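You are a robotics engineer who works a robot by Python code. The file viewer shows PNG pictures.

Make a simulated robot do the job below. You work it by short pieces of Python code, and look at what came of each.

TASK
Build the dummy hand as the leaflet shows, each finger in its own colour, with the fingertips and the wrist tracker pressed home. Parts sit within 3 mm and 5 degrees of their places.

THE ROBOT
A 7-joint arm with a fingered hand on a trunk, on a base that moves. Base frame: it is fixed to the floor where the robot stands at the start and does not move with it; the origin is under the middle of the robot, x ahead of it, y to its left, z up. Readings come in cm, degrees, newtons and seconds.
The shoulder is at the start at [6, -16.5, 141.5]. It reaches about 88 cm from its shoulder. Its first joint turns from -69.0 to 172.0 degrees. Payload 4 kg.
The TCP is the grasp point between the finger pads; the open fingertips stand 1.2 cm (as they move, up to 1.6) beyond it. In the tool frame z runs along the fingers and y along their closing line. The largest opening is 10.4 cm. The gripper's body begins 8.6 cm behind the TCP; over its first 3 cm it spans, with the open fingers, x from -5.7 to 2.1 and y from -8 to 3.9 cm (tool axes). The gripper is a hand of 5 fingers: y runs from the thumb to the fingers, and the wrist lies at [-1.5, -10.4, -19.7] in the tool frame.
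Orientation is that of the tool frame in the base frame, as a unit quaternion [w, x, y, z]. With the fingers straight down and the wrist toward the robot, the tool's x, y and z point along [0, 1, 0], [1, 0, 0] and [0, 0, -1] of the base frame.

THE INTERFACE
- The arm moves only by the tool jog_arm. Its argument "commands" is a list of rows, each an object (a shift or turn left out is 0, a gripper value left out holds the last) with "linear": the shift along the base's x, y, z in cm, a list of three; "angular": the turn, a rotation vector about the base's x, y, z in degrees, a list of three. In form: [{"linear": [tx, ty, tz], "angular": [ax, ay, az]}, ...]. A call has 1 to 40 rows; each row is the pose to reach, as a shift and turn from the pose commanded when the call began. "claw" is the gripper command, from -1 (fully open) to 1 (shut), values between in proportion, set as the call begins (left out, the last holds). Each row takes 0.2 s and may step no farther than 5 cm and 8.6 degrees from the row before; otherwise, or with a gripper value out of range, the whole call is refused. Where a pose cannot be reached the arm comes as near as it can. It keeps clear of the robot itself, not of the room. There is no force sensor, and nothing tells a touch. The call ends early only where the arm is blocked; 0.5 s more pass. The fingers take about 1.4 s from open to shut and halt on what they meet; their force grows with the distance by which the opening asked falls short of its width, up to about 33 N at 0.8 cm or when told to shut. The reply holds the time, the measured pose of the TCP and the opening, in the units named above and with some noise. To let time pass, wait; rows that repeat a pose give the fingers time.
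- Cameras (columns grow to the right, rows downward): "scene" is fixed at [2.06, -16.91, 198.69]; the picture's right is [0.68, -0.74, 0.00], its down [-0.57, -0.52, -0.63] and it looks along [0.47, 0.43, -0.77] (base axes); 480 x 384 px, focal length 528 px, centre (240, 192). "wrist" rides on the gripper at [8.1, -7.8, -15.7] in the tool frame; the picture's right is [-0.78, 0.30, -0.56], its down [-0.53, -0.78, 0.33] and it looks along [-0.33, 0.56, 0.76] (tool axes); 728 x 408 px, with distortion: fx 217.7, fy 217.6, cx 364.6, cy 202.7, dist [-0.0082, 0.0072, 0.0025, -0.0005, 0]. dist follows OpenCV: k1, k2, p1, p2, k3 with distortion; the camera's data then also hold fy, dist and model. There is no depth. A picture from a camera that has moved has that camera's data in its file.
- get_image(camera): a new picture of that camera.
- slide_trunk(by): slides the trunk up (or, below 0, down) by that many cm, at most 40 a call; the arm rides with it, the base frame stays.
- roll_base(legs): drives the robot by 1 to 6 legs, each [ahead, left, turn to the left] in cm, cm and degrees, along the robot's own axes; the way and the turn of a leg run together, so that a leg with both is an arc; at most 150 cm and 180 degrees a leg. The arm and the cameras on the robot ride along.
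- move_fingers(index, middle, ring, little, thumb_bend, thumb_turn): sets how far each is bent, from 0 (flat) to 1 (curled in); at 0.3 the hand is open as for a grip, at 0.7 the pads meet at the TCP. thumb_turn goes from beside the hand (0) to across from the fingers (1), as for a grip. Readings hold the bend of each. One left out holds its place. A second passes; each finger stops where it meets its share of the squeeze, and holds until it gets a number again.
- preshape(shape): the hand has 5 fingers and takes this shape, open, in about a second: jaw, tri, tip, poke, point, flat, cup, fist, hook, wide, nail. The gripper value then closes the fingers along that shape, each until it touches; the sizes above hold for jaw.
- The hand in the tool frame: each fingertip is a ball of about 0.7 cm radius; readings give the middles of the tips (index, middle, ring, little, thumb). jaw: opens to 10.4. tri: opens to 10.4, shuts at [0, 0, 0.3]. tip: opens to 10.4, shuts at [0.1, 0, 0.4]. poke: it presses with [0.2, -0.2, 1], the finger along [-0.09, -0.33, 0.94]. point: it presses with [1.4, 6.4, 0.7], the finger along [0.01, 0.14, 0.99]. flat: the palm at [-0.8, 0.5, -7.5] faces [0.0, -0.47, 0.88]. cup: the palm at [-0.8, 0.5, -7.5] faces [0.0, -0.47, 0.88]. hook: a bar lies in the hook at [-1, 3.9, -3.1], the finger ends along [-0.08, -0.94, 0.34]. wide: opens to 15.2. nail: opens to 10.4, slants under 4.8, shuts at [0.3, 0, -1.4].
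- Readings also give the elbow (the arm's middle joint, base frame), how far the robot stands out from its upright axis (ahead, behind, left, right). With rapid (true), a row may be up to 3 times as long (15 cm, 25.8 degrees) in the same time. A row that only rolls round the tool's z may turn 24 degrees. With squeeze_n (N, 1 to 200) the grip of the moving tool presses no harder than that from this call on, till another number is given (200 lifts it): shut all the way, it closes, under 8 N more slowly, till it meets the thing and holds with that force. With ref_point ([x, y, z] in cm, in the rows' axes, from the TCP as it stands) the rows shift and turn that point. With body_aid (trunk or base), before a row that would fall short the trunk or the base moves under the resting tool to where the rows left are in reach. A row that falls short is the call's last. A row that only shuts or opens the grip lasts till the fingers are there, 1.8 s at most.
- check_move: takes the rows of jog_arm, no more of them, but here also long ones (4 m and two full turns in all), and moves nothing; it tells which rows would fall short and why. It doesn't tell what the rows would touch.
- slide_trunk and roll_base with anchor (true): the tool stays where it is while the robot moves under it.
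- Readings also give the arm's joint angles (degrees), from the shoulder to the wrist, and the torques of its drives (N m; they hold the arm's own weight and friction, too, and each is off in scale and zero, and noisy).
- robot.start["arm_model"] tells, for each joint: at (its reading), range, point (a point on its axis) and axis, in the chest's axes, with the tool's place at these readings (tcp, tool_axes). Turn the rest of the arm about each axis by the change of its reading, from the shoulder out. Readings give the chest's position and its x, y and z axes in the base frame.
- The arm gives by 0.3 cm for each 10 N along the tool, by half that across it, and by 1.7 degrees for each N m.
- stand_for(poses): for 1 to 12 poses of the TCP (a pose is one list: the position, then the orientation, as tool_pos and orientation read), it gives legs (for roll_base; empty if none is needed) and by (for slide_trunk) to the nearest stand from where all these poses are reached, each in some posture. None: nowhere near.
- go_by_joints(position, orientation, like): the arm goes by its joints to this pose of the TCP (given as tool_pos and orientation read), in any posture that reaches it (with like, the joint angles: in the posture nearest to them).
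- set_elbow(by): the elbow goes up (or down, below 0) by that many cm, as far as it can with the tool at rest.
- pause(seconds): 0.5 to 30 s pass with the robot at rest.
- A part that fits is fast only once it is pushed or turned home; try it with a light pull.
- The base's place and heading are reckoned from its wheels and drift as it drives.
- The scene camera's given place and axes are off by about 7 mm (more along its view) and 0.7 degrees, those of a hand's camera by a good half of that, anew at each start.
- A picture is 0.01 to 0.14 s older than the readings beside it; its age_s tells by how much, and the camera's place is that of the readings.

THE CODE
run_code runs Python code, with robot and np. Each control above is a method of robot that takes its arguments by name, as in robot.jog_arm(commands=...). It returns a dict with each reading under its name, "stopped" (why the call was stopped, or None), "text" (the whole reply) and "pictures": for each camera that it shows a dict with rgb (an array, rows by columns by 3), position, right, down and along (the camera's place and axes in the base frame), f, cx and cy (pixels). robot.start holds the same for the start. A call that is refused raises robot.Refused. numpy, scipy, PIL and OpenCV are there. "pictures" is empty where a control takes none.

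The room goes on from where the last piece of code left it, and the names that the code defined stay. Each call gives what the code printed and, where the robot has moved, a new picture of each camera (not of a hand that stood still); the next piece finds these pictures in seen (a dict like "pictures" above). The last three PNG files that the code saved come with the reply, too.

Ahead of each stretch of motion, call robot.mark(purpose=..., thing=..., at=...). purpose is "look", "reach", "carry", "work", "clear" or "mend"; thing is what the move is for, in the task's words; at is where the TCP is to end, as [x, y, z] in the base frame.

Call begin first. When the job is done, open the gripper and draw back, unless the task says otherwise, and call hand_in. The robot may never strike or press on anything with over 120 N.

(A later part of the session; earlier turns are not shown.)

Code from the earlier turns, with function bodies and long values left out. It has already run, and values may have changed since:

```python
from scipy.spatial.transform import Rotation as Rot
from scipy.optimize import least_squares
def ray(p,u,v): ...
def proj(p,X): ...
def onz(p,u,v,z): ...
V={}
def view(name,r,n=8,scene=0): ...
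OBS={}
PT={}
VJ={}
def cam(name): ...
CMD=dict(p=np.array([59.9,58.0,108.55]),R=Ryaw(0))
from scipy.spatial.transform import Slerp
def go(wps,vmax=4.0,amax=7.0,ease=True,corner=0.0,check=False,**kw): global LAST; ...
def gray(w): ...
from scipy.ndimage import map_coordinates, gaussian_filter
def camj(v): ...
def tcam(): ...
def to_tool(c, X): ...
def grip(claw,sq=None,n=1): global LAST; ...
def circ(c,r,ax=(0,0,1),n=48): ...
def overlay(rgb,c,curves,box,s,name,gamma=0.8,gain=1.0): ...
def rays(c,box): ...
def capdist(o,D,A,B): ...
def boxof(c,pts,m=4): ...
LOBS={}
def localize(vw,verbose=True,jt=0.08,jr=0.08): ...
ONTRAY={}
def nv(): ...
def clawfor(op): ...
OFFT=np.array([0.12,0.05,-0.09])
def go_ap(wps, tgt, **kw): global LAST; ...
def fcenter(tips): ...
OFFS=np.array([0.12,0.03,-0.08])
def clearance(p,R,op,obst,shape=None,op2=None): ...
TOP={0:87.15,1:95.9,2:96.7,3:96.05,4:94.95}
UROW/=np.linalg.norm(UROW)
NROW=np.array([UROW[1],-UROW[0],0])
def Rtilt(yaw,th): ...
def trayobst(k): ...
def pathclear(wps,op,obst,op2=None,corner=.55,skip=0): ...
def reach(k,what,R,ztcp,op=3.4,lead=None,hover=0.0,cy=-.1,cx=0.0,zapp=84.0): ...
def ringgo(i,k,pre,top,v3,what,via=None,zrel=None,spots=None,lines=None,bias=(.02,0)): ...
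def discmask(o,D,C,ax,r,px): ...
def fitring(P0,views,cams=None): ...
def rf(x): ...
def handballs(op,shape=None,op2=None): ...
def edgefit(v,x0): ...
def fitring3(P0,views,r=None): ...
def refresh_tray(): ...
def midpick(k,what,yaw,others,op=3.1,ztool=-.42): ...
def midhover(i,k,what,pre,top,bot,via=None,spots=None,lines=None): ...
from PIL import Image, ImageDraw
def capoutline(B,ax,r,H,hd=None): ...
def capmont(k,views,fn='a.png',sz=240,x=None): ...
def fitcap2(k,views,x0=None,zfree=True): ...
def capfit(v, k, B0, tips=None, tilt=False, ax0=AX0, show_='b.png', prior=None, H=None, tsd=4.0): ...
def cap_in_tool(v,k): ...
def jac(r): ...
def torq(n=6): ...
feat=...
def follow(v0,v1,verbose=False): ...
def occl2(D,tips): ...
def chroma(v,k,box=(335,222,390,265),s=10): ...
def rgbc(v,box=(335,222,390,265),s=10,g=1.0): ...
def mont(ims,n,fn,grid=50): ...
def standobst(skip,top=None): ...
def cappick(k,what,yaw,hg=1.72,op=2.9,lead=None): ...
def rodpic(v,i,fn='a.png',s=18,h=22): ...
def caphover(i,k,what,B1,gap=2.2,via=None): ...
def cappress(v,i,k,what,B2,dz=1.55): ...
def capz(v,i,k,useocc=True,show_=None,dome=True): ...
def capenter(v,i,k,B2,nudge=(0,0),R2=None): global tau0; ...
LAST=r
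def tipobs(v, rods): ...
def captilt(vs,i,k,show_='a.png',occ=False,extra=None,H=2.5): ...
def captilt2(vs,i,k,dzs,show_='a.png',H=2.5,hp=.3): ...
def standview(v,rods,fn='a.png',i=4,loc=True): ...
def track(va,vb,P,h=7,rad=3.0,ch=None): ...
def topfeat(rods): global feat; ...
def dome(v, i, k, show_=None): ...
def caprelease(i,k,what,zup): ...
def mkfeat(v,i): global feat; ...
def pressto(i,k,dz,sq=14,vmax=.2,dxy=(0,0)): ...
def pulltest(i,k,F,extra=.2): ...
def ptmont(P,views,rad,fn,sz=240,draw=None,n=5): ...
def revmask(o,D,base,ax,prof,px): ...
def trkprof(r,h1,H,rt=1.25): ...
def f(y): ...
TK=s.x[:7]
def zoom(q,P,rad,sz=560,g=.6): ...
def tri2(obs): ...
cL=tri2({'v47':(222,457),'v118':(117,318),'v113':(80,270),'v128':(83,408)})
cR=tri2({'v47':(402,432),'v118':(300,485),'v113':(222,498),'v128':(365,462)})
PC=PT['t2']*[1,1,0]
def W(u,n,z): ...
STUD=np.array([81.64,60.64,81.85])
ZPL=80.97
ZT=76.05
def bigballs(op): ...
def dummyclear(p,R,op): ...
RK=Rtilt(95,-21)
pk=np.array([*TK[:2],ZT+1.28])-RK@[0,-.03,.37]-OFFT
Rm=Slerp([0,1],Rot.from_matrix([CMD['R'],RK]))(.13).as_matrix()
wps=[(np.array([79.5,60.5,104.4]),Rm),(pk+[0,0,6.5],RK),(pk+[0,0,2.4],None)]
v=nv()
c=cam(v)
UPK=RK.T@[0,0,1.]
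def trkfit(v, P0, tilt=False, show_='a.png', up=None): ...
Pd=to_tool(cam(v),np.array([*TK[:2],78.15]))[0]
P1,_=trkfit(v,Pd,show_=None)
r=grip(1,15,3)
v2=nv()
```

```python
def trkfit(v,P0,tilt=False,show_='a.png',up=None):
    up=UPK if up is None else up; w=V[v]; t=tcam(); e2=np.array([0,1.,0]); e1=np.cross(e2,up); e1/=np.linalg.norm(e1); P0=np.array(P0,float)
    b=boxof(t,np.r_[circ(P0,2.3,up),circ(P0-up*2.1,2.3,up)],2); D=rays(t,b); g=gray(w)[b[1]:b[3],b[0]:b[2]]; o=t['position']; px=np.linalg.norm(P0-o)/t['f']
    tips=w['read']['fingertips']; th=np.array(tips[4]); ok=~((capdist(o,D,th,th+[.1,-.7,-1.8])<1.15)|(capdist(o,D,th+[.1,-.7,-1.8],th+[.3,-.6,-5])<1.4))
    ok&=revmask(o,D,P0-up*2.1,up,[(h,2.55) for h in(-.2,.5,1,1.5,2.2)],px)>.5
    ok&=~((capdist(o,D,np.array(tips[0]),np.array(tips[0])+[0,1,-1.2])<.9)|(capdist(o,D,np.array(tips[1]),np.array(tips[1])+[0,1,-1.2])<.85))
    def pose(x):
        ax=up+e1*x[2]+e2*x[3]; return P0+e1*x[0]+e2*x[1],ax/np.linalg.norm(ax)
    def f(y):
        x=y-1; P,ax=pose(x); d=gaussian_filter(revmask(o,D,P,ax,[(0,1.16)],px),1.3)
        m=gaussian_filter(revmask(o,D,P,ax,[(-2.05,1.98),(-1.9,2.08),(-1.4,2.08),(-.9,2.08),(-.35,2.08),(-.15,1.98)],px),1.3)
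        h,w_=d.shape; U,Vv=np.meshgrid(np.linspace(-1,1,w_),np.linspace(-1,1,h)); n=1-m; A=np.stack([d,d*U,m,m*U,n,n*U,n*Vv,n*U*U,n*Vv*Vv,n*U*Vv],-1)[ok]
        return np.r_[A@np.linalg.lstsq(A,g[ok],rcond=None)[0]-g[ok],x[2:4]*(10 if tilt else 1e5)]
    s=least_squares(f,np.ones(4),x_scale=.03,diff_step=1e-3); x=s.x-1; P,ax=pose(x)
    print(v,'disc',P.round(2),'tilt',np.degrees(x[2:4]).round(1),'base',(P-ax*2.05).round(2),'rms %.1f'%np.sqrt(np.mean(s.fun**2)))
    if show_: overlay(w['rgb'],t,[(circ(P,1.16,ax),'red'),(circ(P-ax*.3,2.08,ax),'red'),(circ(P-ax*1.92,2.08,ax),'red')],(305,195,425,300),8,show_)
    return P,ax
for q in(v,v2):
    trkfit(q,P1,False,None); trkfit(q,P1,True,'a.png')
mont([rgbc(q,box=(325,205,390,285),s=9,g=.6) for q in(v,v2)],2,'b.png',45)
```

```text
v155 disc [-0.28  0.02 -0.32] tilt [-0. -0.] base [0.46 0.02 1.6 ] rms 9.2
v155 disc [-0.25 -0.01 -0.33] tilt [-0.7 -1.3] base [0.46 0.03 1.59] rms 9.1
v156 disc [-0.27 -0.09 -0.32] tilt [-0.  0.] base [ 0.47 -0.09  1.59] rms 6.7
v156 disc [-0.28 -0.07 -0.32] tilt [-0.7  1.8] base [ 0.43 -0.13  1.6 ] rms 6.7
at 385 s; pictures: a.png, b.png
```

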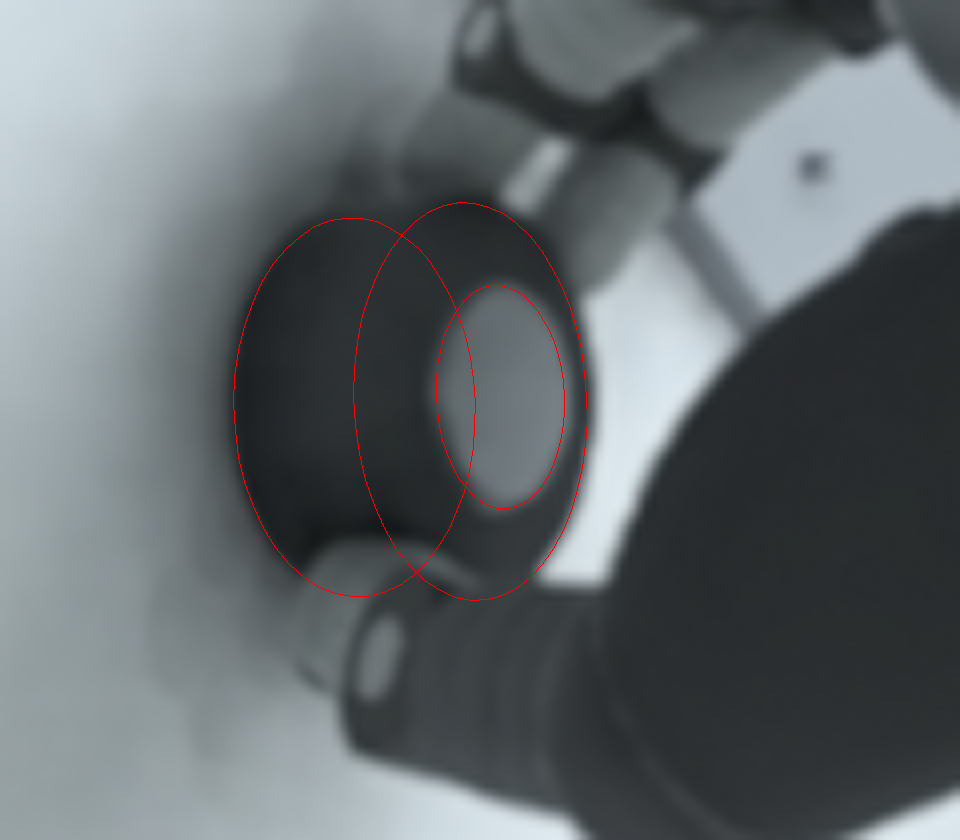

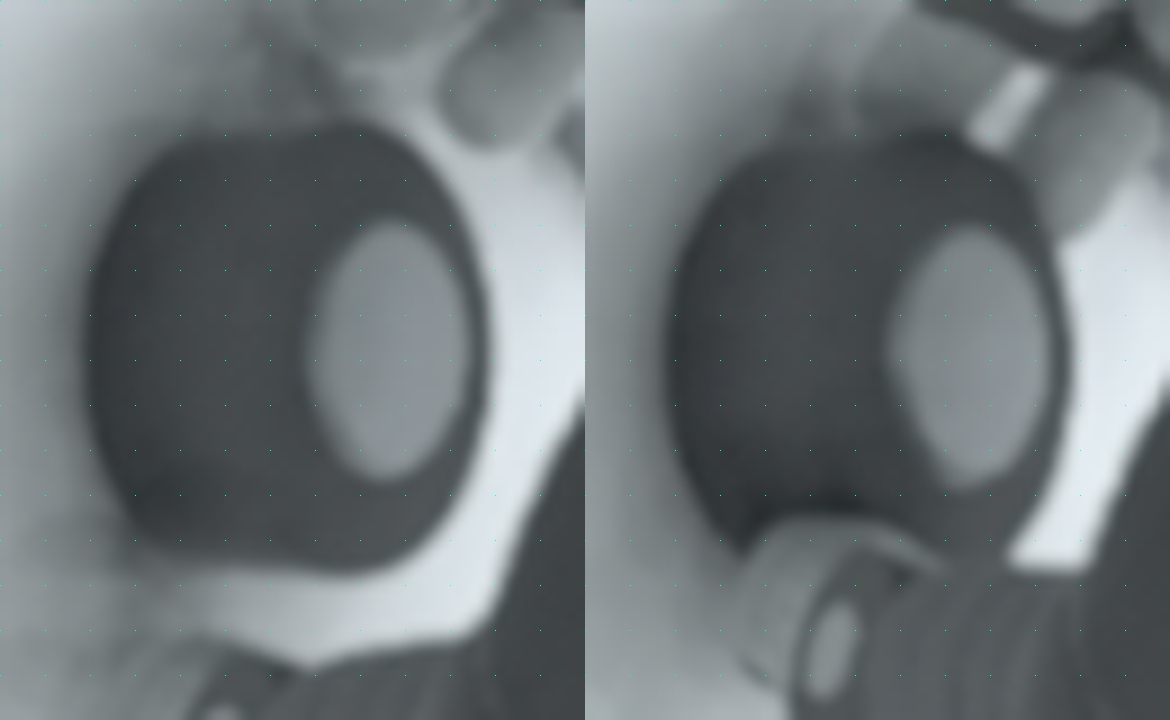

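```python
BK=np.array([.46,-.09,1.6]); PK=np.array([-.27,-.08,-.32])
hv=STUD+[0,0,2.3]-RK@BK-OFFS; p0=CMD['p'].copy()
wps=[(p0+[0,0,4.5],None),(hv+[-4.5,-1.6,.6],None),(hv,None)]
print(hv,dummyclear(hv+OFFS,RK,3.6))
c=go(wps,corner=.5,check=True); assert 'every row is in reach' in c['text']
robot.mark(purpose='carry',thing='wrist tracker',at=[round(hv[0],1),round(hv[1],1),82.6])
r=go(wps,corner=.5); v=nv(); view(v,r,n=10); print(r['fingertips'],r['joint torques'])
trkfit(v,PK,False,None); P2,ax2=trkfit(v,PK,True,'b.png')
c=cam(v); PL=np.array([cL[0],cR[0]]); PL[:,2]=ZPL
plate=np.array([PL[0]+NROW*4,PL[0],PL[1],PL[1]+NROW*4])
overlay(V[v]['rgb'],c,[(circ(STUD-[0,0,.2],.35),'red'),(circ([*STUD[:2],ZPL],.37),'red'),(plate,'yellow')],(290,205,390,290),10,'a.png')
```

```text
[81.37 60.69 85.89] {'palm': 0.9, 'fingers': 1.24, 'wrist': 2.02, 'plate': 3.64, 'table': 8.35}
every row is in reach
fingertips at the last pose, as now bent (base frame): [[80.6, 63.1, 85.2], [82.2, 63.3, 85.8], [81.5, 60.2, 92.9], [82.4, 60.2, 93.8], [81.8, 58.1, 85.6]]
t 387.6 pos [81.54, 60.67, 85.79] err [ 0.17 -0.02 -0.1 ] rot err [ 0.02  0.13 -0.1 ] q [  90.    4. -148.   54.   19.   25.   54.] elb [ 56.  38. 126.]
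[[0.89, 2.34, 0.4], [-0.89, 2.42, 0.41], [-2.52, -0.45, -6.5], [-3.7, -0.6, -7.12], [0.12, -2.6, 0.3]] [30.85, 0.83, 4.65, -3.04, 0.65, -0.09, 0.02]
v157 disc [-0.25 -0.06 -0.33] tilt [-0.  0.] base [ 0.48 -0.06  1.59] rms 8.9
v157 disc [-0.26 -0.05 -0.33] tilt [-1.9  2.8] base [ 0.41 -0.15  1.61] rms 8.8
at 388 s; pictures: scene, wrist, b.png, a.png
```

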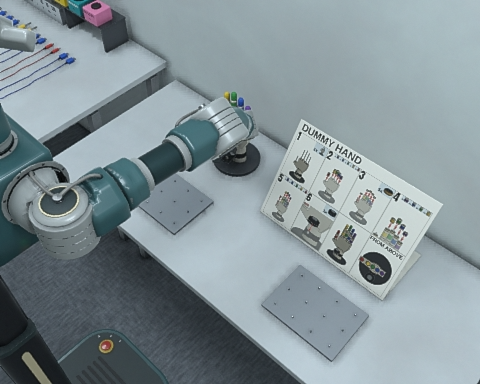

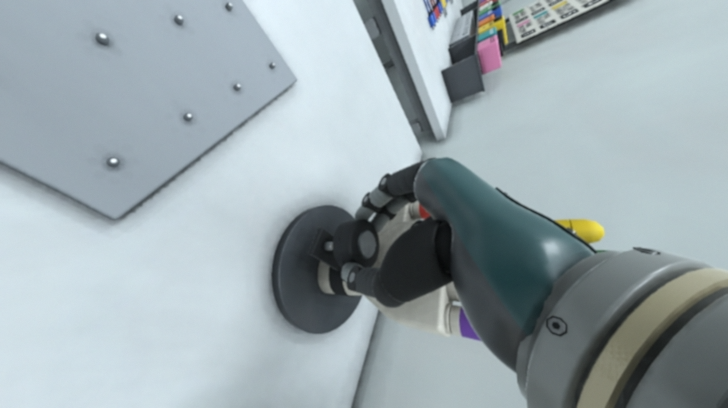

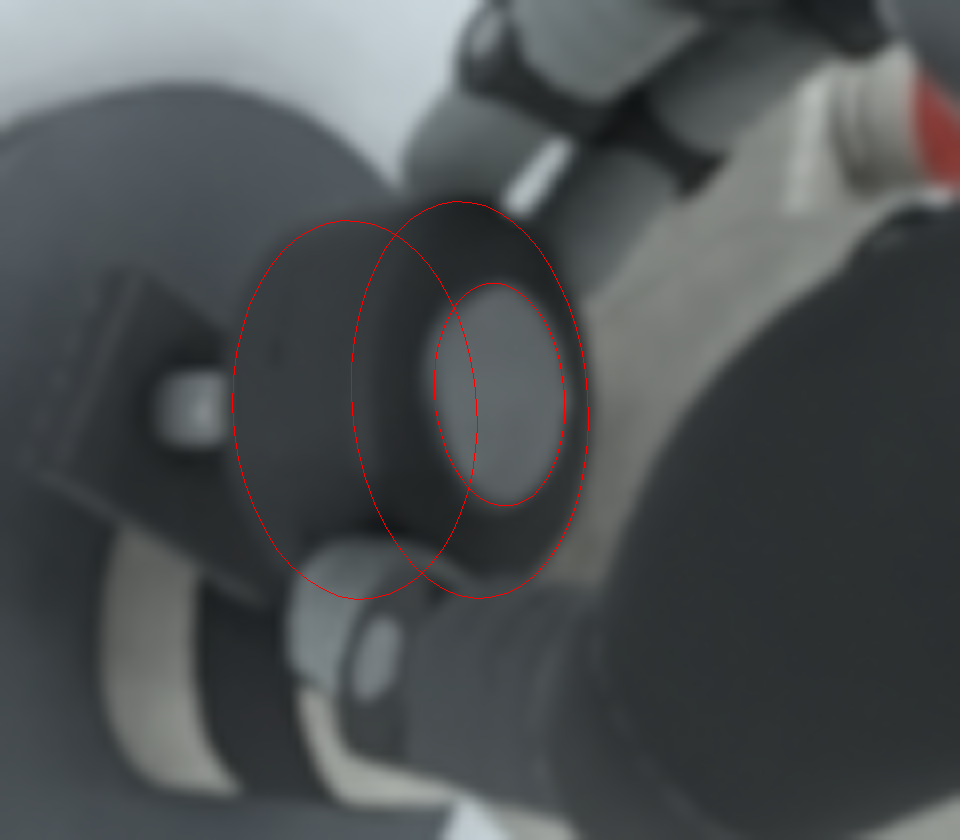

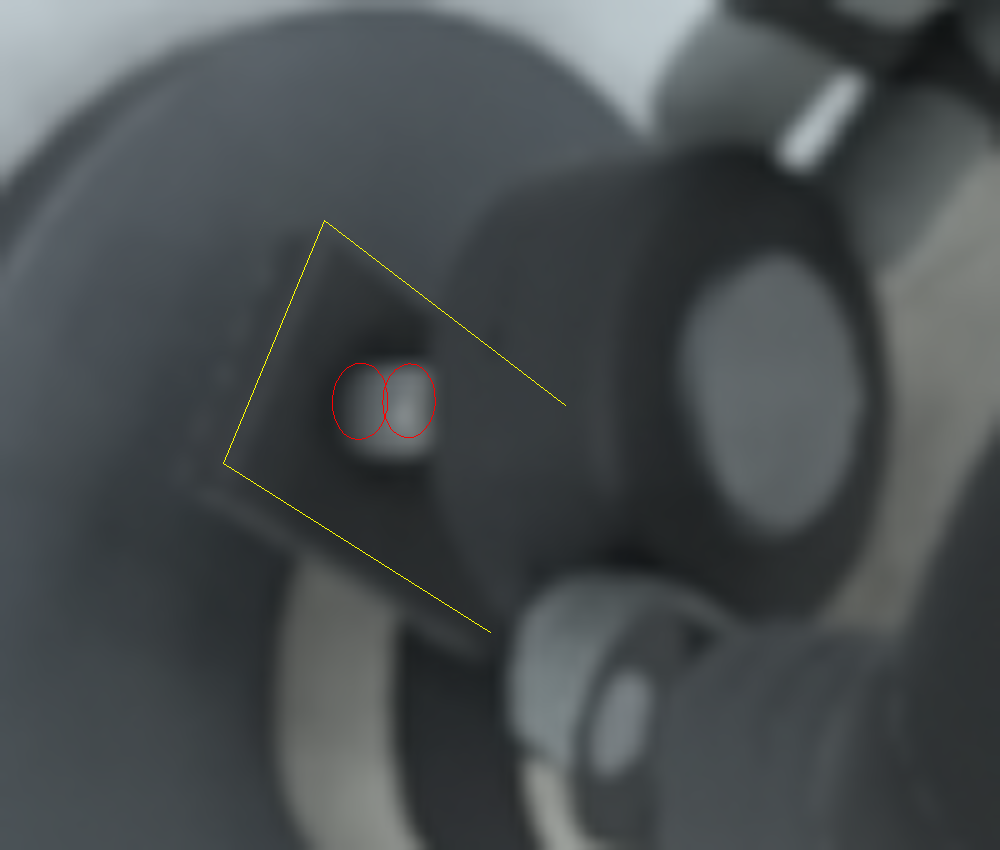

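```python
w=V[v]; b=(303,220,348,275); s_=20
g=gray(w)[b[1]:b[3],b[0]:b[2]]; im=Image.fromarray(np.clip((g-35)/(125-35),0,1)**.6*255).convert('L').resize(((b[2]-b[0])*s_,(b[3]-b[1])*s_),Image.BICUBIC).convert('RGB'); d=ImageDraw.Draw(im)
for L,col in[(circ(STUD-[0,0,.2],.42),'red'),(circ([*STUD[:2],ZPL],.42),'red'),(plate,'yellow'),(plate-[0,0,.4],'cyan')]:
    q=(proj(c,L)-b[:2]+.5)*s_; d.line([tuple(a) for a in q],fill=col)
im.save('a.png')
VJ.pop(v,None)
def domepx(v,i,k):
    c=camj(v); C=np.array([*PT['t%d'%i][:2],TOP[i]+1.7]); return proj(c,C)[0]
overlay(w['rgb'],c,[(L,'red') for L in capoutline([*PT['t1'][:2],TOP[1]],[0,0,1],.8,2.5)]+[(circ([*PT['t1'][:2],TOP[1]+1.7],.8,n_),'blue') for n_ in [ray(c,*domepx(v,1,'Y'))[1]]],(545,205,615,255),13,'b.png')
ims=[]
for q in('v47','v118'):
    im,bx,sc=zoom(q,PT['stud'],1.8); d=ImageDraw.Draw(im)
    for L,col in[(circ(STUD-[0,0,.2],.42),'red'),(circ([*STUD[:2],ZPL],.42),'red'),(plate,'yellow'),(plate-[0,0,.4],'cyan')]:
        d.line([tuple(a) for a in (proj(camj(q),L)-bx[:2]+.5)*sc],fill=col)
    ims.append(im)
mont(ims,2,'c.png',0)
```

```text
v47 (319, 63, 359, 103) 14.0
v118 (404, 104, 434, 134) 18.666666666666668
at 388 s; pictures: a.png, b.png, c.png
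```

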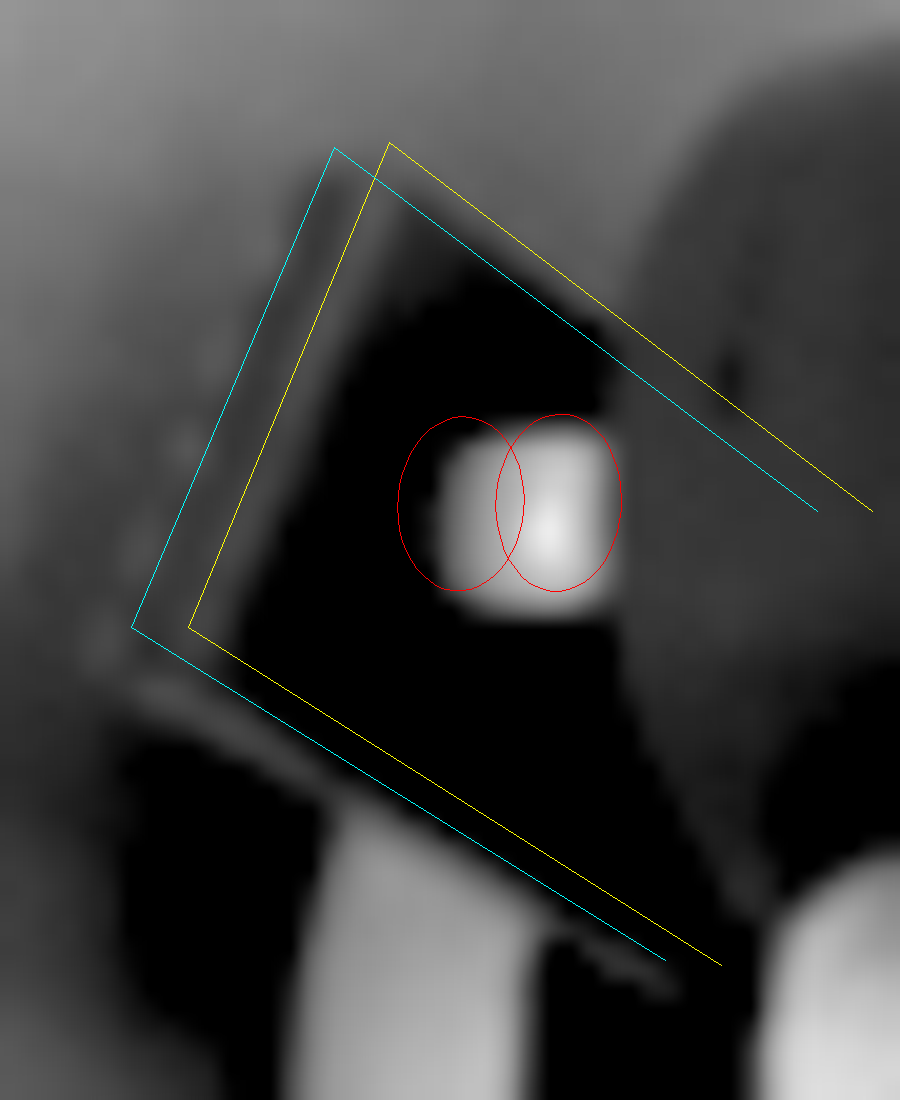

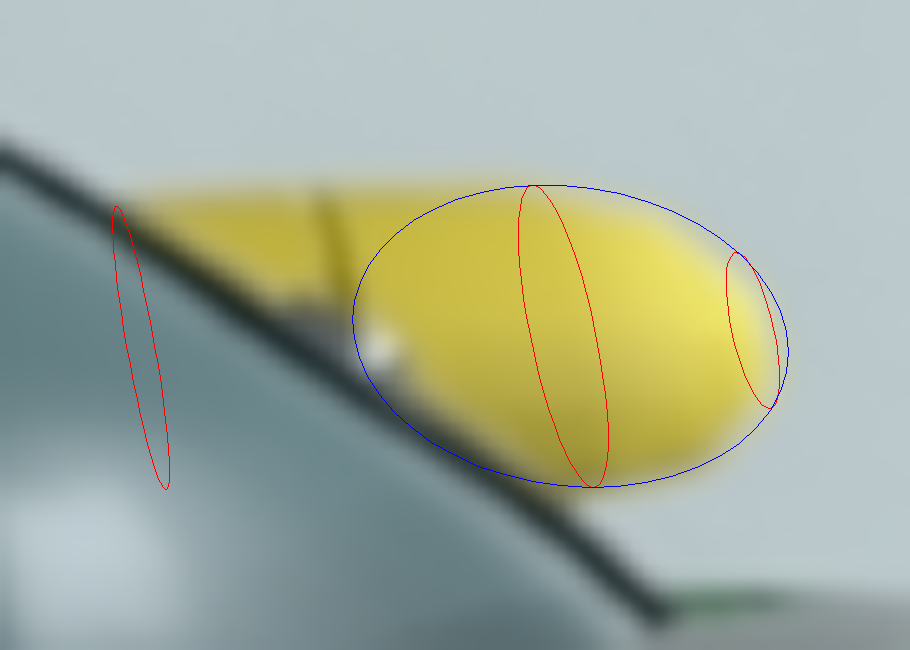

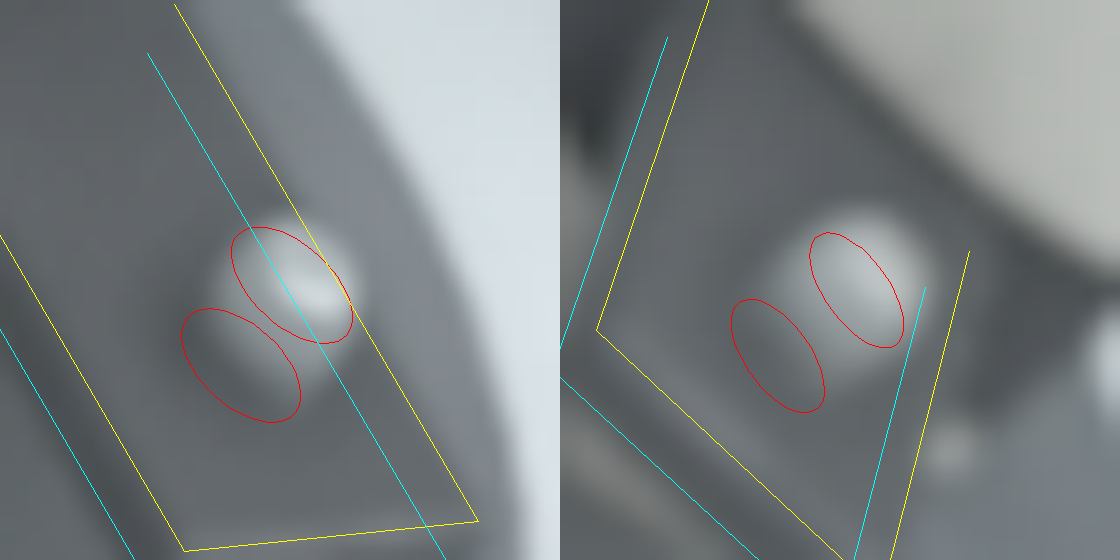

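```python
STUD[2]=81.98; ZPL=81.02; PT['sax']=np.array([*STUD[:2],81.4])
OBS[v]={'sax':(*(proj(cam(v),PT['sax'])[0]+(.25,1.1)),.15)}; LOBS.pop(v,None); localize(v)
st=to_tool(camj(v),STUD)[0]; BK=np.array([.46,-.09,1.6]); d=RK@(st-BK); print('stud in tool',st,'corr',d,'raw',RK@(to_tool(cam(v),STUD)[0]-BK))
tau0=LAST['joint torques'][0]; T0q=np.array(LAST['joint torques']); J,_=jac(LAST); print(J.round(2))
p=CMD['p']+d
wps=[(p+[0,0,.6],None),(p-[0,0,.6],None)]
c=go(wps+[(p-[0,0,2.2],None)],check=True); assert 'every row is in reach' in c['text']
r=go(wps,vmax=.55,ease=False); v2=nv(); view(v2,r,n=8); print(r['fingertips'],r['joint torques'],'F %.1f'%((tau0-r['joint torques'][0])/J[0,2]))
trkfit(v2,PK,False,None); trkfit(v2,PK,True,None)
mont([rgbc(q,box=(290,205,390,305),s=6,g=.6) for q in(v,v2)],2,'a.png',30)
```

```text
loc v157 [-0.03  0.01 -0.01] [-0.02 -0.09  0.01] {'sax': [-0.0, -0.0]} lines 0
stud in tool [ 1.11 -0.16  3.51] corr [ 0.08 -0.06 -2.01] raw [ 0.01  0.01 -2.03]
[[ 0.42  0.    0.6 ]
 [ 0.22 -0.6  -0.  ]
 [ 0.03  0.42  0.26]
 [-0.46  0.16 -0.2 ]
 [-0.    0.08  0.05]
 [-0.2   0.09  0.  ]
 [-0.04  0.01 -0.  ]]
every row is in reach
fingertips at the last pose, as now bent (base frame): [[80.7, 63.0, 80.9], [82.3, 63.1, 81.6], [81.6, 60.1, 88.6], [82.5, 60.1, 89.6], [81.8, 58.1, 81.3]]
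t 389.1 pos [81.68, 60.71, 83.06] err [ 0.23  0.09 -0.21] rot err [-0.09 -0.   -0.12] q [  83.    5. -142.   49.    9.   26.   58.] elb [ 55.  38. 123.]
[[0.89, 2.34, 0.4], [-0.89, 2.42, 0.41], [-2.52, -0.45, -6.5], [-3.7, -0.6, -7.12], [0.12, -2.6, 0.3]] [30.86, 0.41, 4.46, -2.86, 0.62, -0.16, 0.07] F -0.0
v158 disc [-0.26 -0.04 -0.32] tilt [-0.  0.] base [ 0.47 -0.04  1.59] rms 6.2
v158 disc [-0.25 -0.04 -0.33] tilt [-3.   3.1] base [ 0.38 -0.15  1.62] rms 6.0
at 389 s; pictures: scene, wrist, a.png
```

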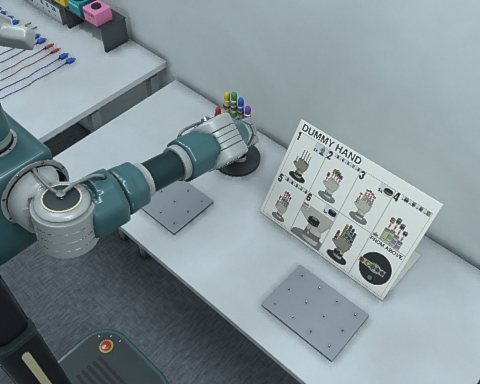

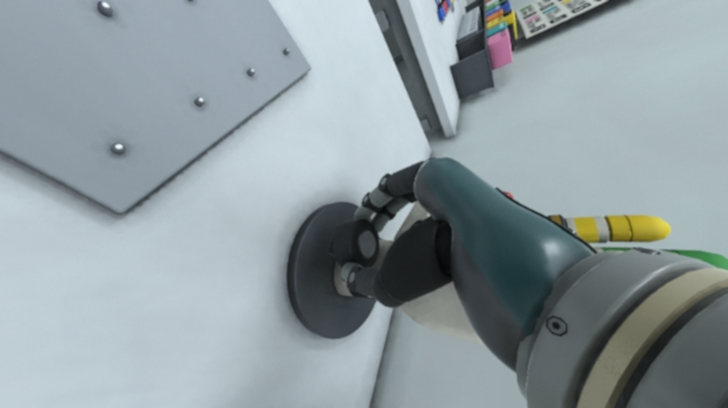

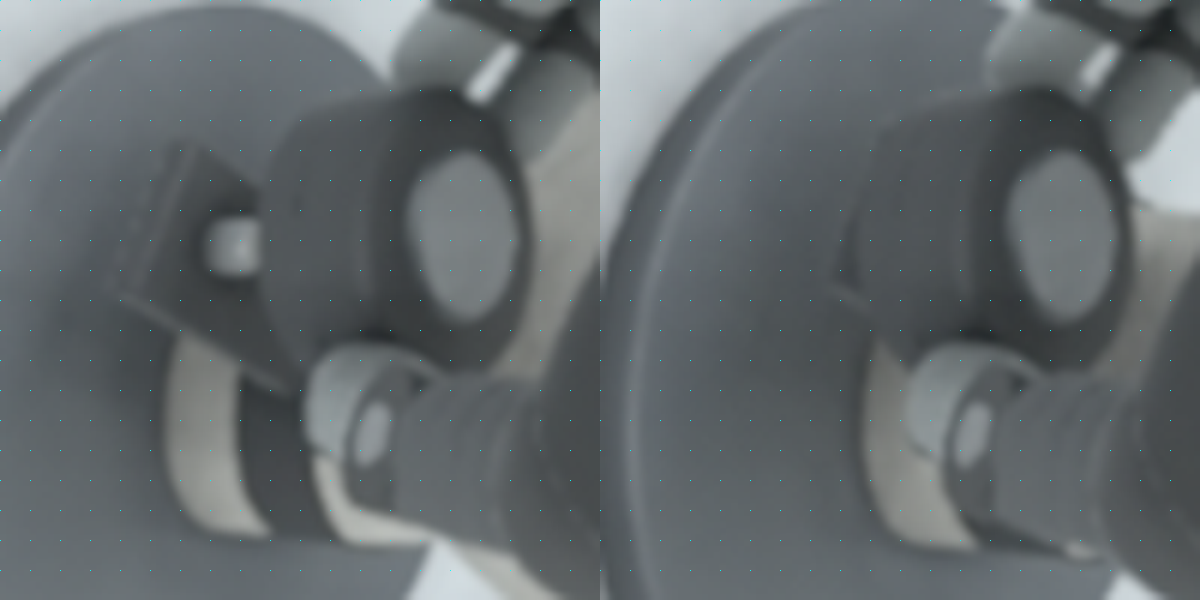

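```python
robot.mark(purpose='work',thing='wrist tracker',at=[round(CMD['p'][0],1),round(CMD['p'][1],1),82.6])
T0q=np.array(LAST['joint torques']); tau0=T0q[0]
def force(r):
    J,_=jac(r); dt=np.array(r['joint torques'])-T0q; wt=np.array([1,1,1,1,1.5,1.5,1.5]); return np.linalg.lstsq(J*wt[:,None],dt*wt,rcond=None)[0].round(1)
vK=v2
def trkfeat():
    global feat
    feat={'f_pl':np.array([*cR[0][:2],ZPL-.1]),'f_y':np.array([*PT['t1'][:2],TOP[1]-2.2]),'f_yc':np.array([*PT['t1'][:2],TOP[1]+2.1])}
r=go([(CMD['p']-[0,0,1.0],None)],vmax=.2,ease=False,claw=1,squeeze_n=20); v3=nv(); view(v3,r,n=8); print(r['fingertips'],r['joint torques'],force(r))
trkfit(v3,PK,False,None); trkfit(v3,PK,True,None)
mont([rgbc(q,box=(290,205,390,305),s=6,g=.6) for q in(v2,v3)],2,'a.png',30)
```

```text
t 390.4 pos [81.63, 60.82, 82.84] err [0.18 0.2  0.57] rot err [ 0.3  -0.21 -0.28] q [  80.    7. -134.   47.   -6.   26.   66.] elb [ 55.  36. 121.]
[[0.91, 2.42, 0.27], [-0.75, 2.45, 0.45], [-2.52, -0.45, -6.5], [-3.7, -0.6, -7.12], [-0.01, -2.53, 0.31]] [22.22, 0.59, 1.81, -2.2, -0.08, -0.4, 0.04] [  4.6   2.7 -17.2]
v159 disc [-0.42  0.01 -0.26] tilt [-0. -0.] base [0.32 0.01 1.65] rms 5.6
v159 disc [-0.4  -0.01 -0.27] tilt [-0.7 -0.6] base [0.31 0.01 1.65] rms 5.5
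at 390 s; pictures: scene, wrist, a.png
```

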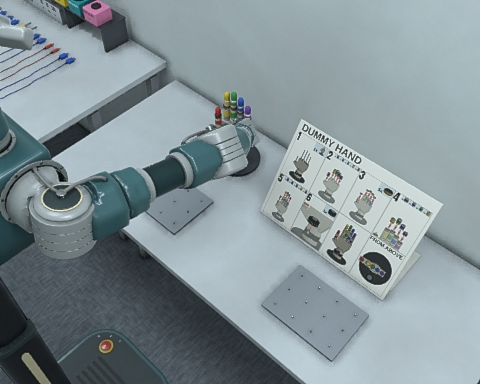

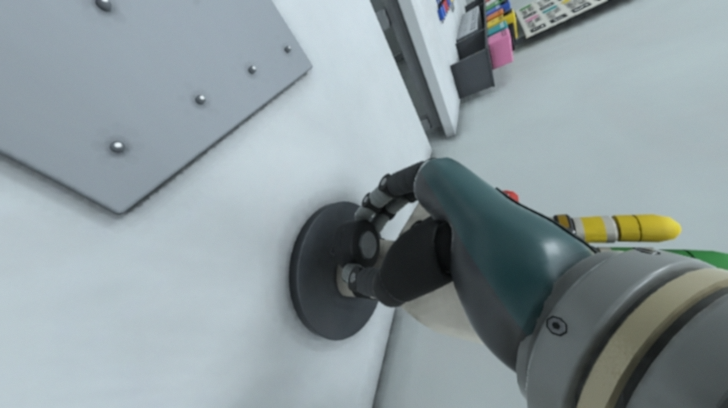

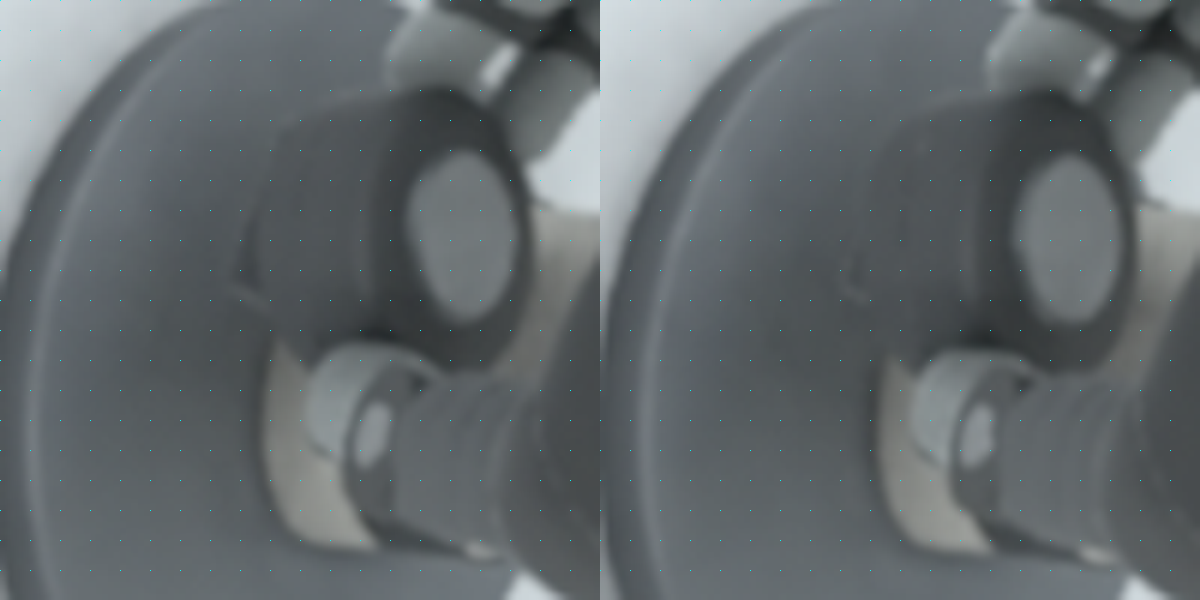

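```python
def discpx(q):
    w=V[q]; g=gray(w); b=(350,222,386,266); p=g[b[1]:b[3],b[0]:b[2]]; from scipy.ndimage import label,zoom as zm
    P=zm(p,4,order=3); hi=np.median(P[70:100,60:85]); lo=np.percentile(P,15); L,n=label(P>(lo*.35+hi*.65)); m=L==L[85,72]; ys,xs=np.nonzero(m)
    sc=(np.array(p.shape[::-1])-1)/(np.array(P.shape[::-1])-1); return np.array([xs.mean(),ys.mean()])*sc+b[:2],m.sum()/16
def disc_on_axis(q,c=None):
    c=c or camj(q); uv,a=discpx(q); o,d=ray(c,*uv); t=((STUD-o)[:2]@d[:2])/(d[:2]@d[:2]); P=o+d*t; return P-[*STUD[:2],0],a
def locK(q,ref='v157'):
    OBS[q]={}
    for k,P,h in(('f_disc1',np.array([*PT['t2'][:2],0])+UROW*-1.2+NROW*0+[0,0,0],0),):pass
    for k,P in KF.items():
        PT[k]=P; uv,d,e=track(ref,q,P,h=6); print('  ',k,d.round(2),round(e,1))
        if e<3.5: OBS[q][k]=(*uv,.3)
    localize(q,jt=.15)
c=camj('v157')
KF={'k_pin1':np.ravel(onz(c,113,162,77.4)),'k_pin2':np.ravel(onz(c,188,117,77.4)),'k_corner':np.ravel(onz(c,116,218,76.6)),'k_corner2':np.ravel(onz(c,296,80,76.8)),'k_yc':np.array([*PT['t1'][:2],TOP[1]+2.2])}
for q in('v158','v159'): locK(q)
for q in('v157','v158','v159'): print(q,V[q]['tcp'],'disc in base',(camj(q)['position']+0).round(2),disc_on_axis(q),disc_on_axis(q,cam(q)))
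for q in('v155','v156'):
    uv,a=discpx(q); o,d=ray(cam(q),*uv); t=((TK[:3]-o)[:2]@d[:2])/(d[:2]@d[:2]); print(q,o+d*t,a)
c=camj('v159')
overlay(V['v159']['rgb'],c,[(circ([*PT['t1'][:2],z],r_),'red') for z,r_ in((96.75,1.05),(98.75,.9),(100.45,.8),(101.25,.05))],(545,200,695,255),8,'a.png')
w=V['v159']; b=(315,205,385,295); s_=11
g=gray(w)[b[1]:b[3],b[0]:b[2]]; im=Image.fromarray(np.clip((g-25)/(75-25),0,1)*255).convert('L').resize(((b[2]-b[0])*s_,(b[3]-b[1])*s_),Image.BICUBIC).convert('RGB'); d=ImageDraw.Draw(im)
pl=plate.copy(); pl[:,2]=ZPL
for L,col in[(circ([*STUD[:2],ZPL],2.08),'red'),(circ([*STUD[:2],ZPL+2.1],1.16),'red'),(pl,'yellow')]:
    d.line([tuple(a) for a in (proj(c,L)-b[:2]+.5)*s_],fill=col)
im.save('b.png')
```

```text
k_pin1 [-0.65 -0.78] 1.6
   k_pin2 [ 0.02 -1.06] 1.5
   k_corner [-0.59  0.26] 1.0
   k_corner2 [ 0.6  -0.89] 0.6
   k_yc [5.8  0.15] 1.5
loc v158 [ 0.02  0.02 -0.02] [-0.12  0.    0.15] {'k_pin1': [-0.1, 0.1], 'k_pin2': [0.1, 0.1], 'k_corner': [-0.0, -0.2], 'k_corner2': [0.1, 0.0], 'k_yc': [-0.0, -0.0]} lines 0
   k_pin1 [0.85 0.65] 1.4
   k_pin2 [0.5  0.49] 1.7
   k_corner [0.87 0.89] 1.4
   k_corner2 [0.23 0.26] 0.9
   k_yc [1.26 0.42] 1.5
loc v159 [ 0.01  0.01 -0.03] [-0.05 -0.04  0.01] {'k_pin1': [-0.1, 0.1], 'k_pin2': [0.1, 0.0], 'k_corner': [-0.1, -0.1], 'k_corner2': [0.1, -0.0], 'k_yc': [-0.0, -0.0]} lines 0
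v157 [81.54 60.67 85.79] disc in base [69.17 51.96 97.12] (array([-0.09,  0.12, 86.  ]), np.float64(340.5625)) (array([-0.03,  0.04, 86.03]), np.float64(340.5625))
v158 [81.68 60.71 83.06] disc in base [69.25 51.9  94.43] (array([-0.03,  0.05, 83.35]), np.float64(346.25)) (array([-0.02,  0.03, 83.51]), np.float64(346.25))
v159 [81.63 60.82 82.84] disc in base [69.23 51.92 93.99] (array([-0.  ,  0.01, 83.1 ]), np.float64(336.125)) (array([ 0.02, -0.02, 83.16]), np.float64(336.125))
v155 [55.46 48.09 78.23] 336.6875
v156 [55.46 48.09 78.25] 330.125
at 390 s; pictures: a.png, b.png
```

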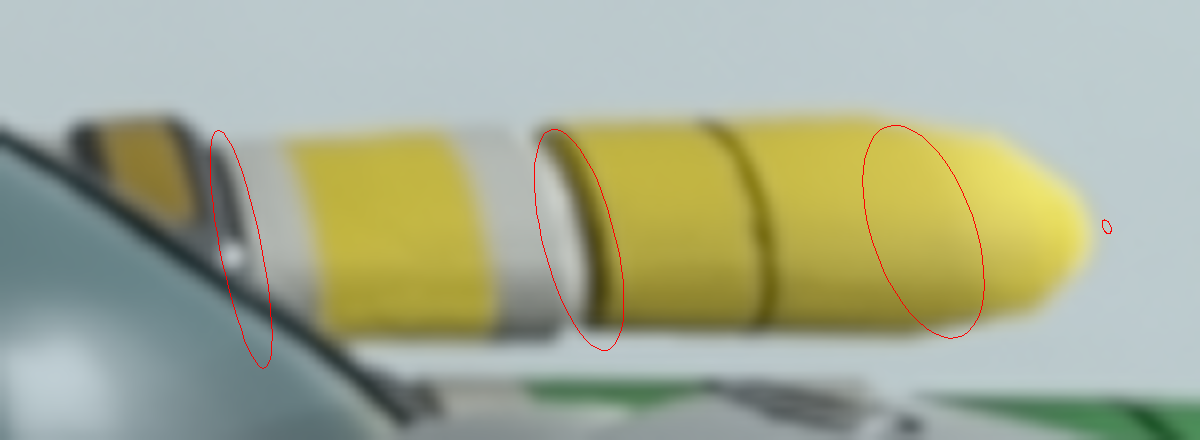

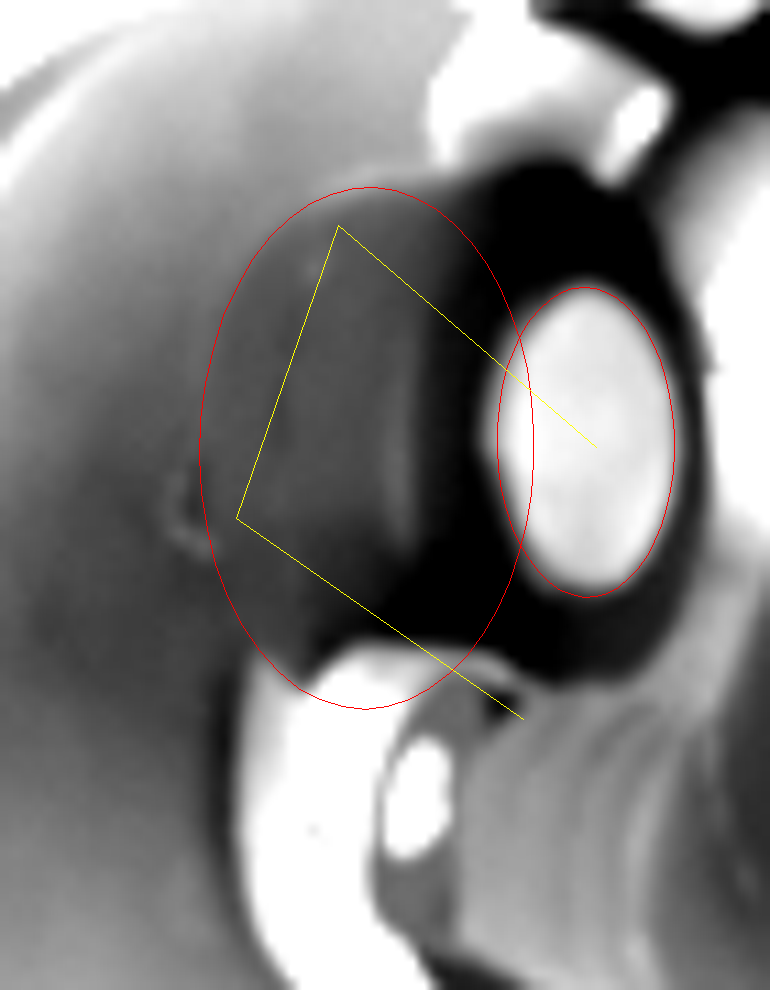

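```python
r=go([(CMD['p']+[0,-.05,-.45],None)],vmax=.16,ease=False,claw=1,squeeze_n=22); v4=nv(); view(v4,r,n=8); print(r['fingertips'],r['joint torques'],force(r))
locK(v4); print(disc_on_axis(v4)); trkfit(v4,PK,True,None)
mont([rgbc(q,box=(290,205,390,305),s=6,g=.6) for q in(v3,v4)],2,'a.png',30)
```

```text
t 391.2 pos [81.63, 60.68, 82.66] err [0.18 0.11 0.84] rot err [ 0.21 -0.22 -0.42] q [  79.    7. -131.   46.  -10.   26.   68.] elb [ 55.  36. 120.]
[[0.9, 2.28, 0.33], [-0.91, 2.34, 0.38], [-2.52, -0.45, -6.5], [-3.7, -0.6, -7.12], [-0.05, -2.57, 0.33]] [15.77, 1.06, -0.54, -1.69, -0.41, -0.42, -0.01] [  7.1   4.  -29.3]
   k_pin1 [ 1.25 -2.32] 1.4
   k_pin2 [ 1.15 -2.06] 1.8
   k_corner [ 1.06 -1.56] 1.2
   k_corner2 [ 1.05 -1.51] 0.9
   k_yc [ 4.61 -1.22] 1.5
loc v160 [0.04 0.   0.01] [-0.14  0.08  0.08] {'k_pin1': [-0.2, 0.1], 'k_pin2': [0.1, 0.1], 'k_corner': [0.0, -0.2], 'k_corner2': [0.1, 0.1], 'k_yc': [-0.0, -0.0]} lines 0
(array([-0.01,  0.01, 83.1 ]), np.float64(334.6875))
v160 disc [-0.5   0.06 -0.23] tilt [-1.8  1. ] base [0.18 0.03 1.7 ] rms 4.9
at 391 s; pictures: scene, wrist, a.png
```

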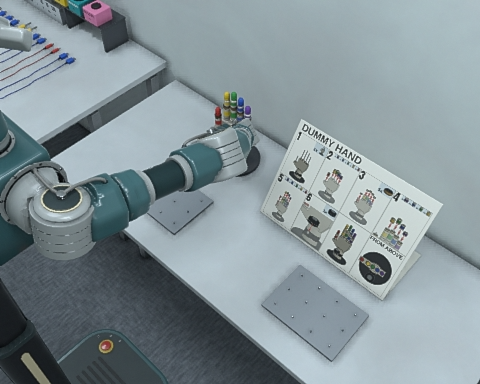

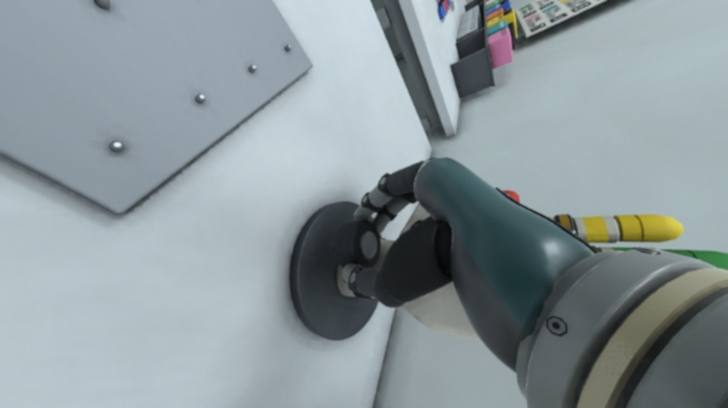

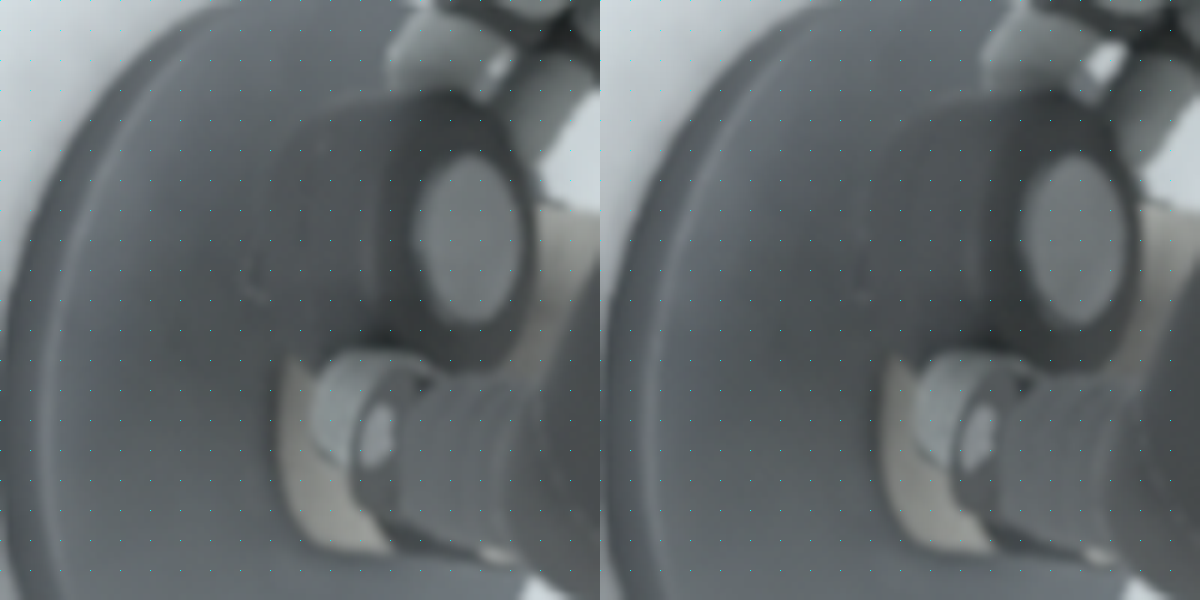

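```python
r=go([(np.array([CMD['p'][0],CMD['p'][1]+.04,83.2]),None)],vmax=.45,ease=False,claw=1,squeeze_n=15); v5=nv(); view(v5,r,n=8); print(r['fingertips'],r['joint torques'],force(r))
locK(v5); print(disc_on_axis(v5)); trkfit(v5,PK,True,None)
mont([rgbc(q,box=(290,205,390,305),s=6,g=.6) for q in(v2,v5)],2,'a.png',30)
```

```text
t 392.1 pos [81.63, 60.74, 82.9] err [ 0.18  0.13 -0.3 ] rot err [ 0.13  0.14 -0.08] q [  78.    9. -127.   48.  -19.   26.   73.] elb [ 54.  36. 120.]
[[0.93, 2.47, 0.36], [-0.84, 2.4, 0.41], [-2.52, -0.45, -6.5], [-3.7, -0.6, -7.12], [0.06, -2.61, 0.32]] [32.32, 1.03, 5.37, -2.43, 0.41, -0.46, 0.11] [-0.8 -0.9  3.1]
   k_pin1 [0.3  1.34] 1.4
   k_pin2 [0.23 0.94] 1.8
   k_corner [0.46 1.79] 1.2
   k_corner2 [0.32 0.27] 1.1
   k_yc [2.5  0.84] 1.6
loc v161 [ 0.02  0.01 -0.07] [-0.07 -0.08  0.05] {'k_pin1': [-0.0, 0.1], 'k_pin2': [0.1, -0.0], 'k_corner': [-0.1, -0.2], 'k_corner2': [0.0, 0.1], 'k_yc': [-0.0, 0.1]} lines 0
(array([-0.01,  0.01, 83.09]), np.float64(344.375))
v161 disc [-0.29 -0.06 -0.31] tilt [-0.5  0.3] base [ 0.43 -0.07  1.61] rms 6.1
at 392 s; pictures: scene, wrist, a.png
```

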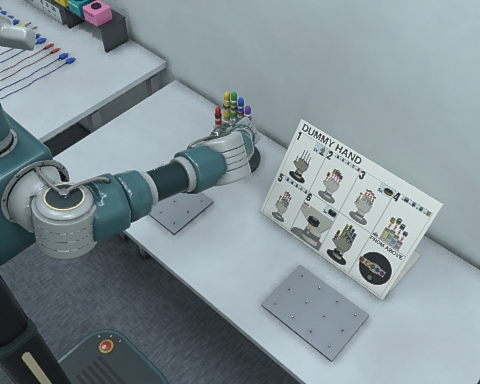

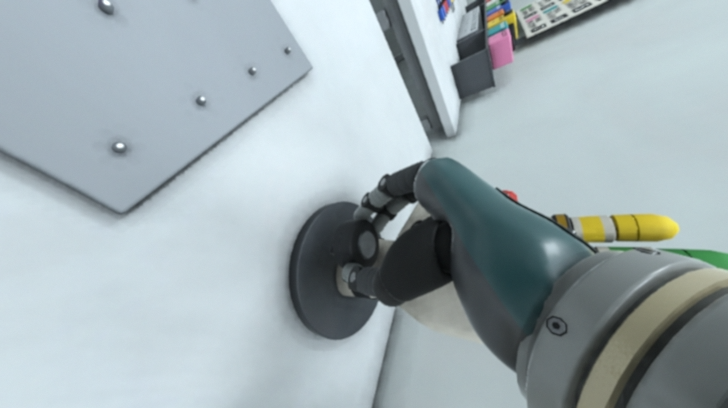

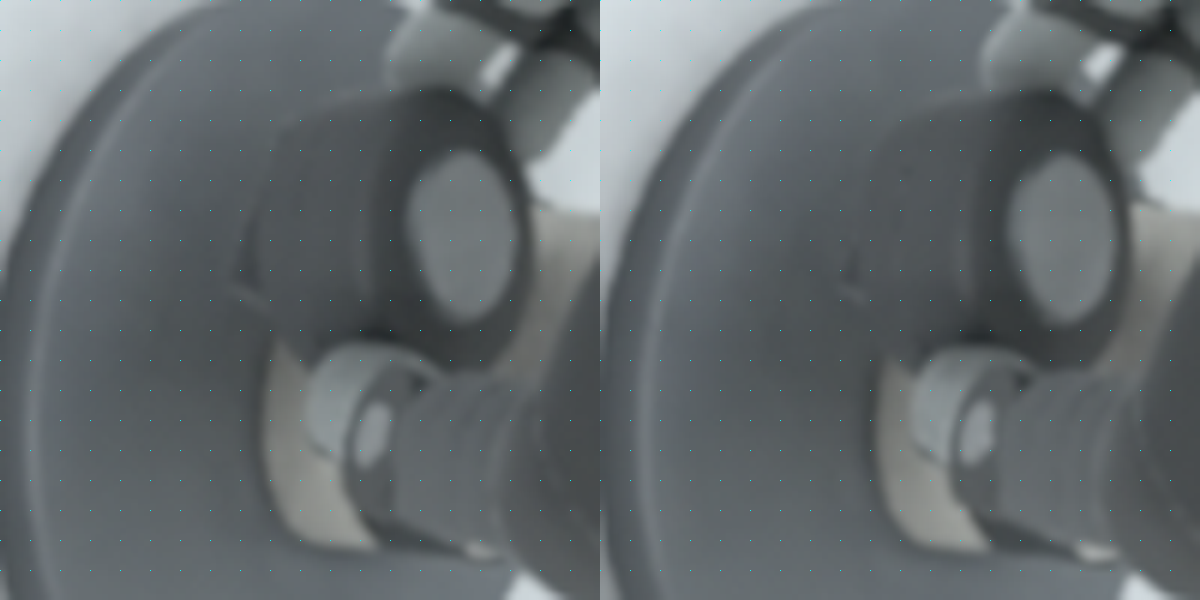

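```python
tq=np.array(LAST['joint torques']); END=np.array([66.,56.,95.])
robot.mark(purpose='clear',thing='wrist tracker',at=END.tolist())
r=grip(clawfor(5.9),200); v6=nv(); view(v6,r,n=8); print(r['joint torques'],np.array(r['joint torques'])-tq,r['joint angles'])
locK(v6); print(camj(v5)['position'],camj(v6)['position'])
c=camj(v6); overlay(V[v6]['rgb'],c,[(circ([*STUD[:2],81.0],2.08),'red'),(circ([*STUD[:2],83.1],1.16),'red')],(295,195,415,305),8,'a.png')
```

```text
t 393.8 None open 6.09 tips [[0.91, 3.67, 0.42], [-0.93, 3.72, 0.41], [0.01, -3.79, 0.33]] [81.41, 60.59, 83.11]
[29.34, 0.06, 5.08, -2.04, 0.53, -0.32, 0.07] [-2.98 -0.97 -0.29  0.39  0.12  0.14 -0.04] [78.7, 9.2, -126.7, 48.6, -19.3, 26.2, 73.5]
   k_pin1 [-1.41  1.16] 1.3
   k_pin2 [-0.55  0.63] 1.9
   k_corner [-1.33  2.07] 1.2
   k_corner2 [0.14 0.25] 0.6
   k_yc [4.03 1.88] 1.3
loc v162 [-0.    0.01 -0.01] [-0.06 -0.1   0.12] {'k_pin1': [-0.1, 0.2], 'k_pin2': [0.1, 0.0], 'k_corner': [-0.0, -0.2], 'k_corner2': [0.1, -0.0], 'k_yc': [-0.0, -0.0]} lines 0
[69.28 51.87 94.18] [69.24 51.85 94.35]
at 394 s; pictures: scene, wrist, a.png
```

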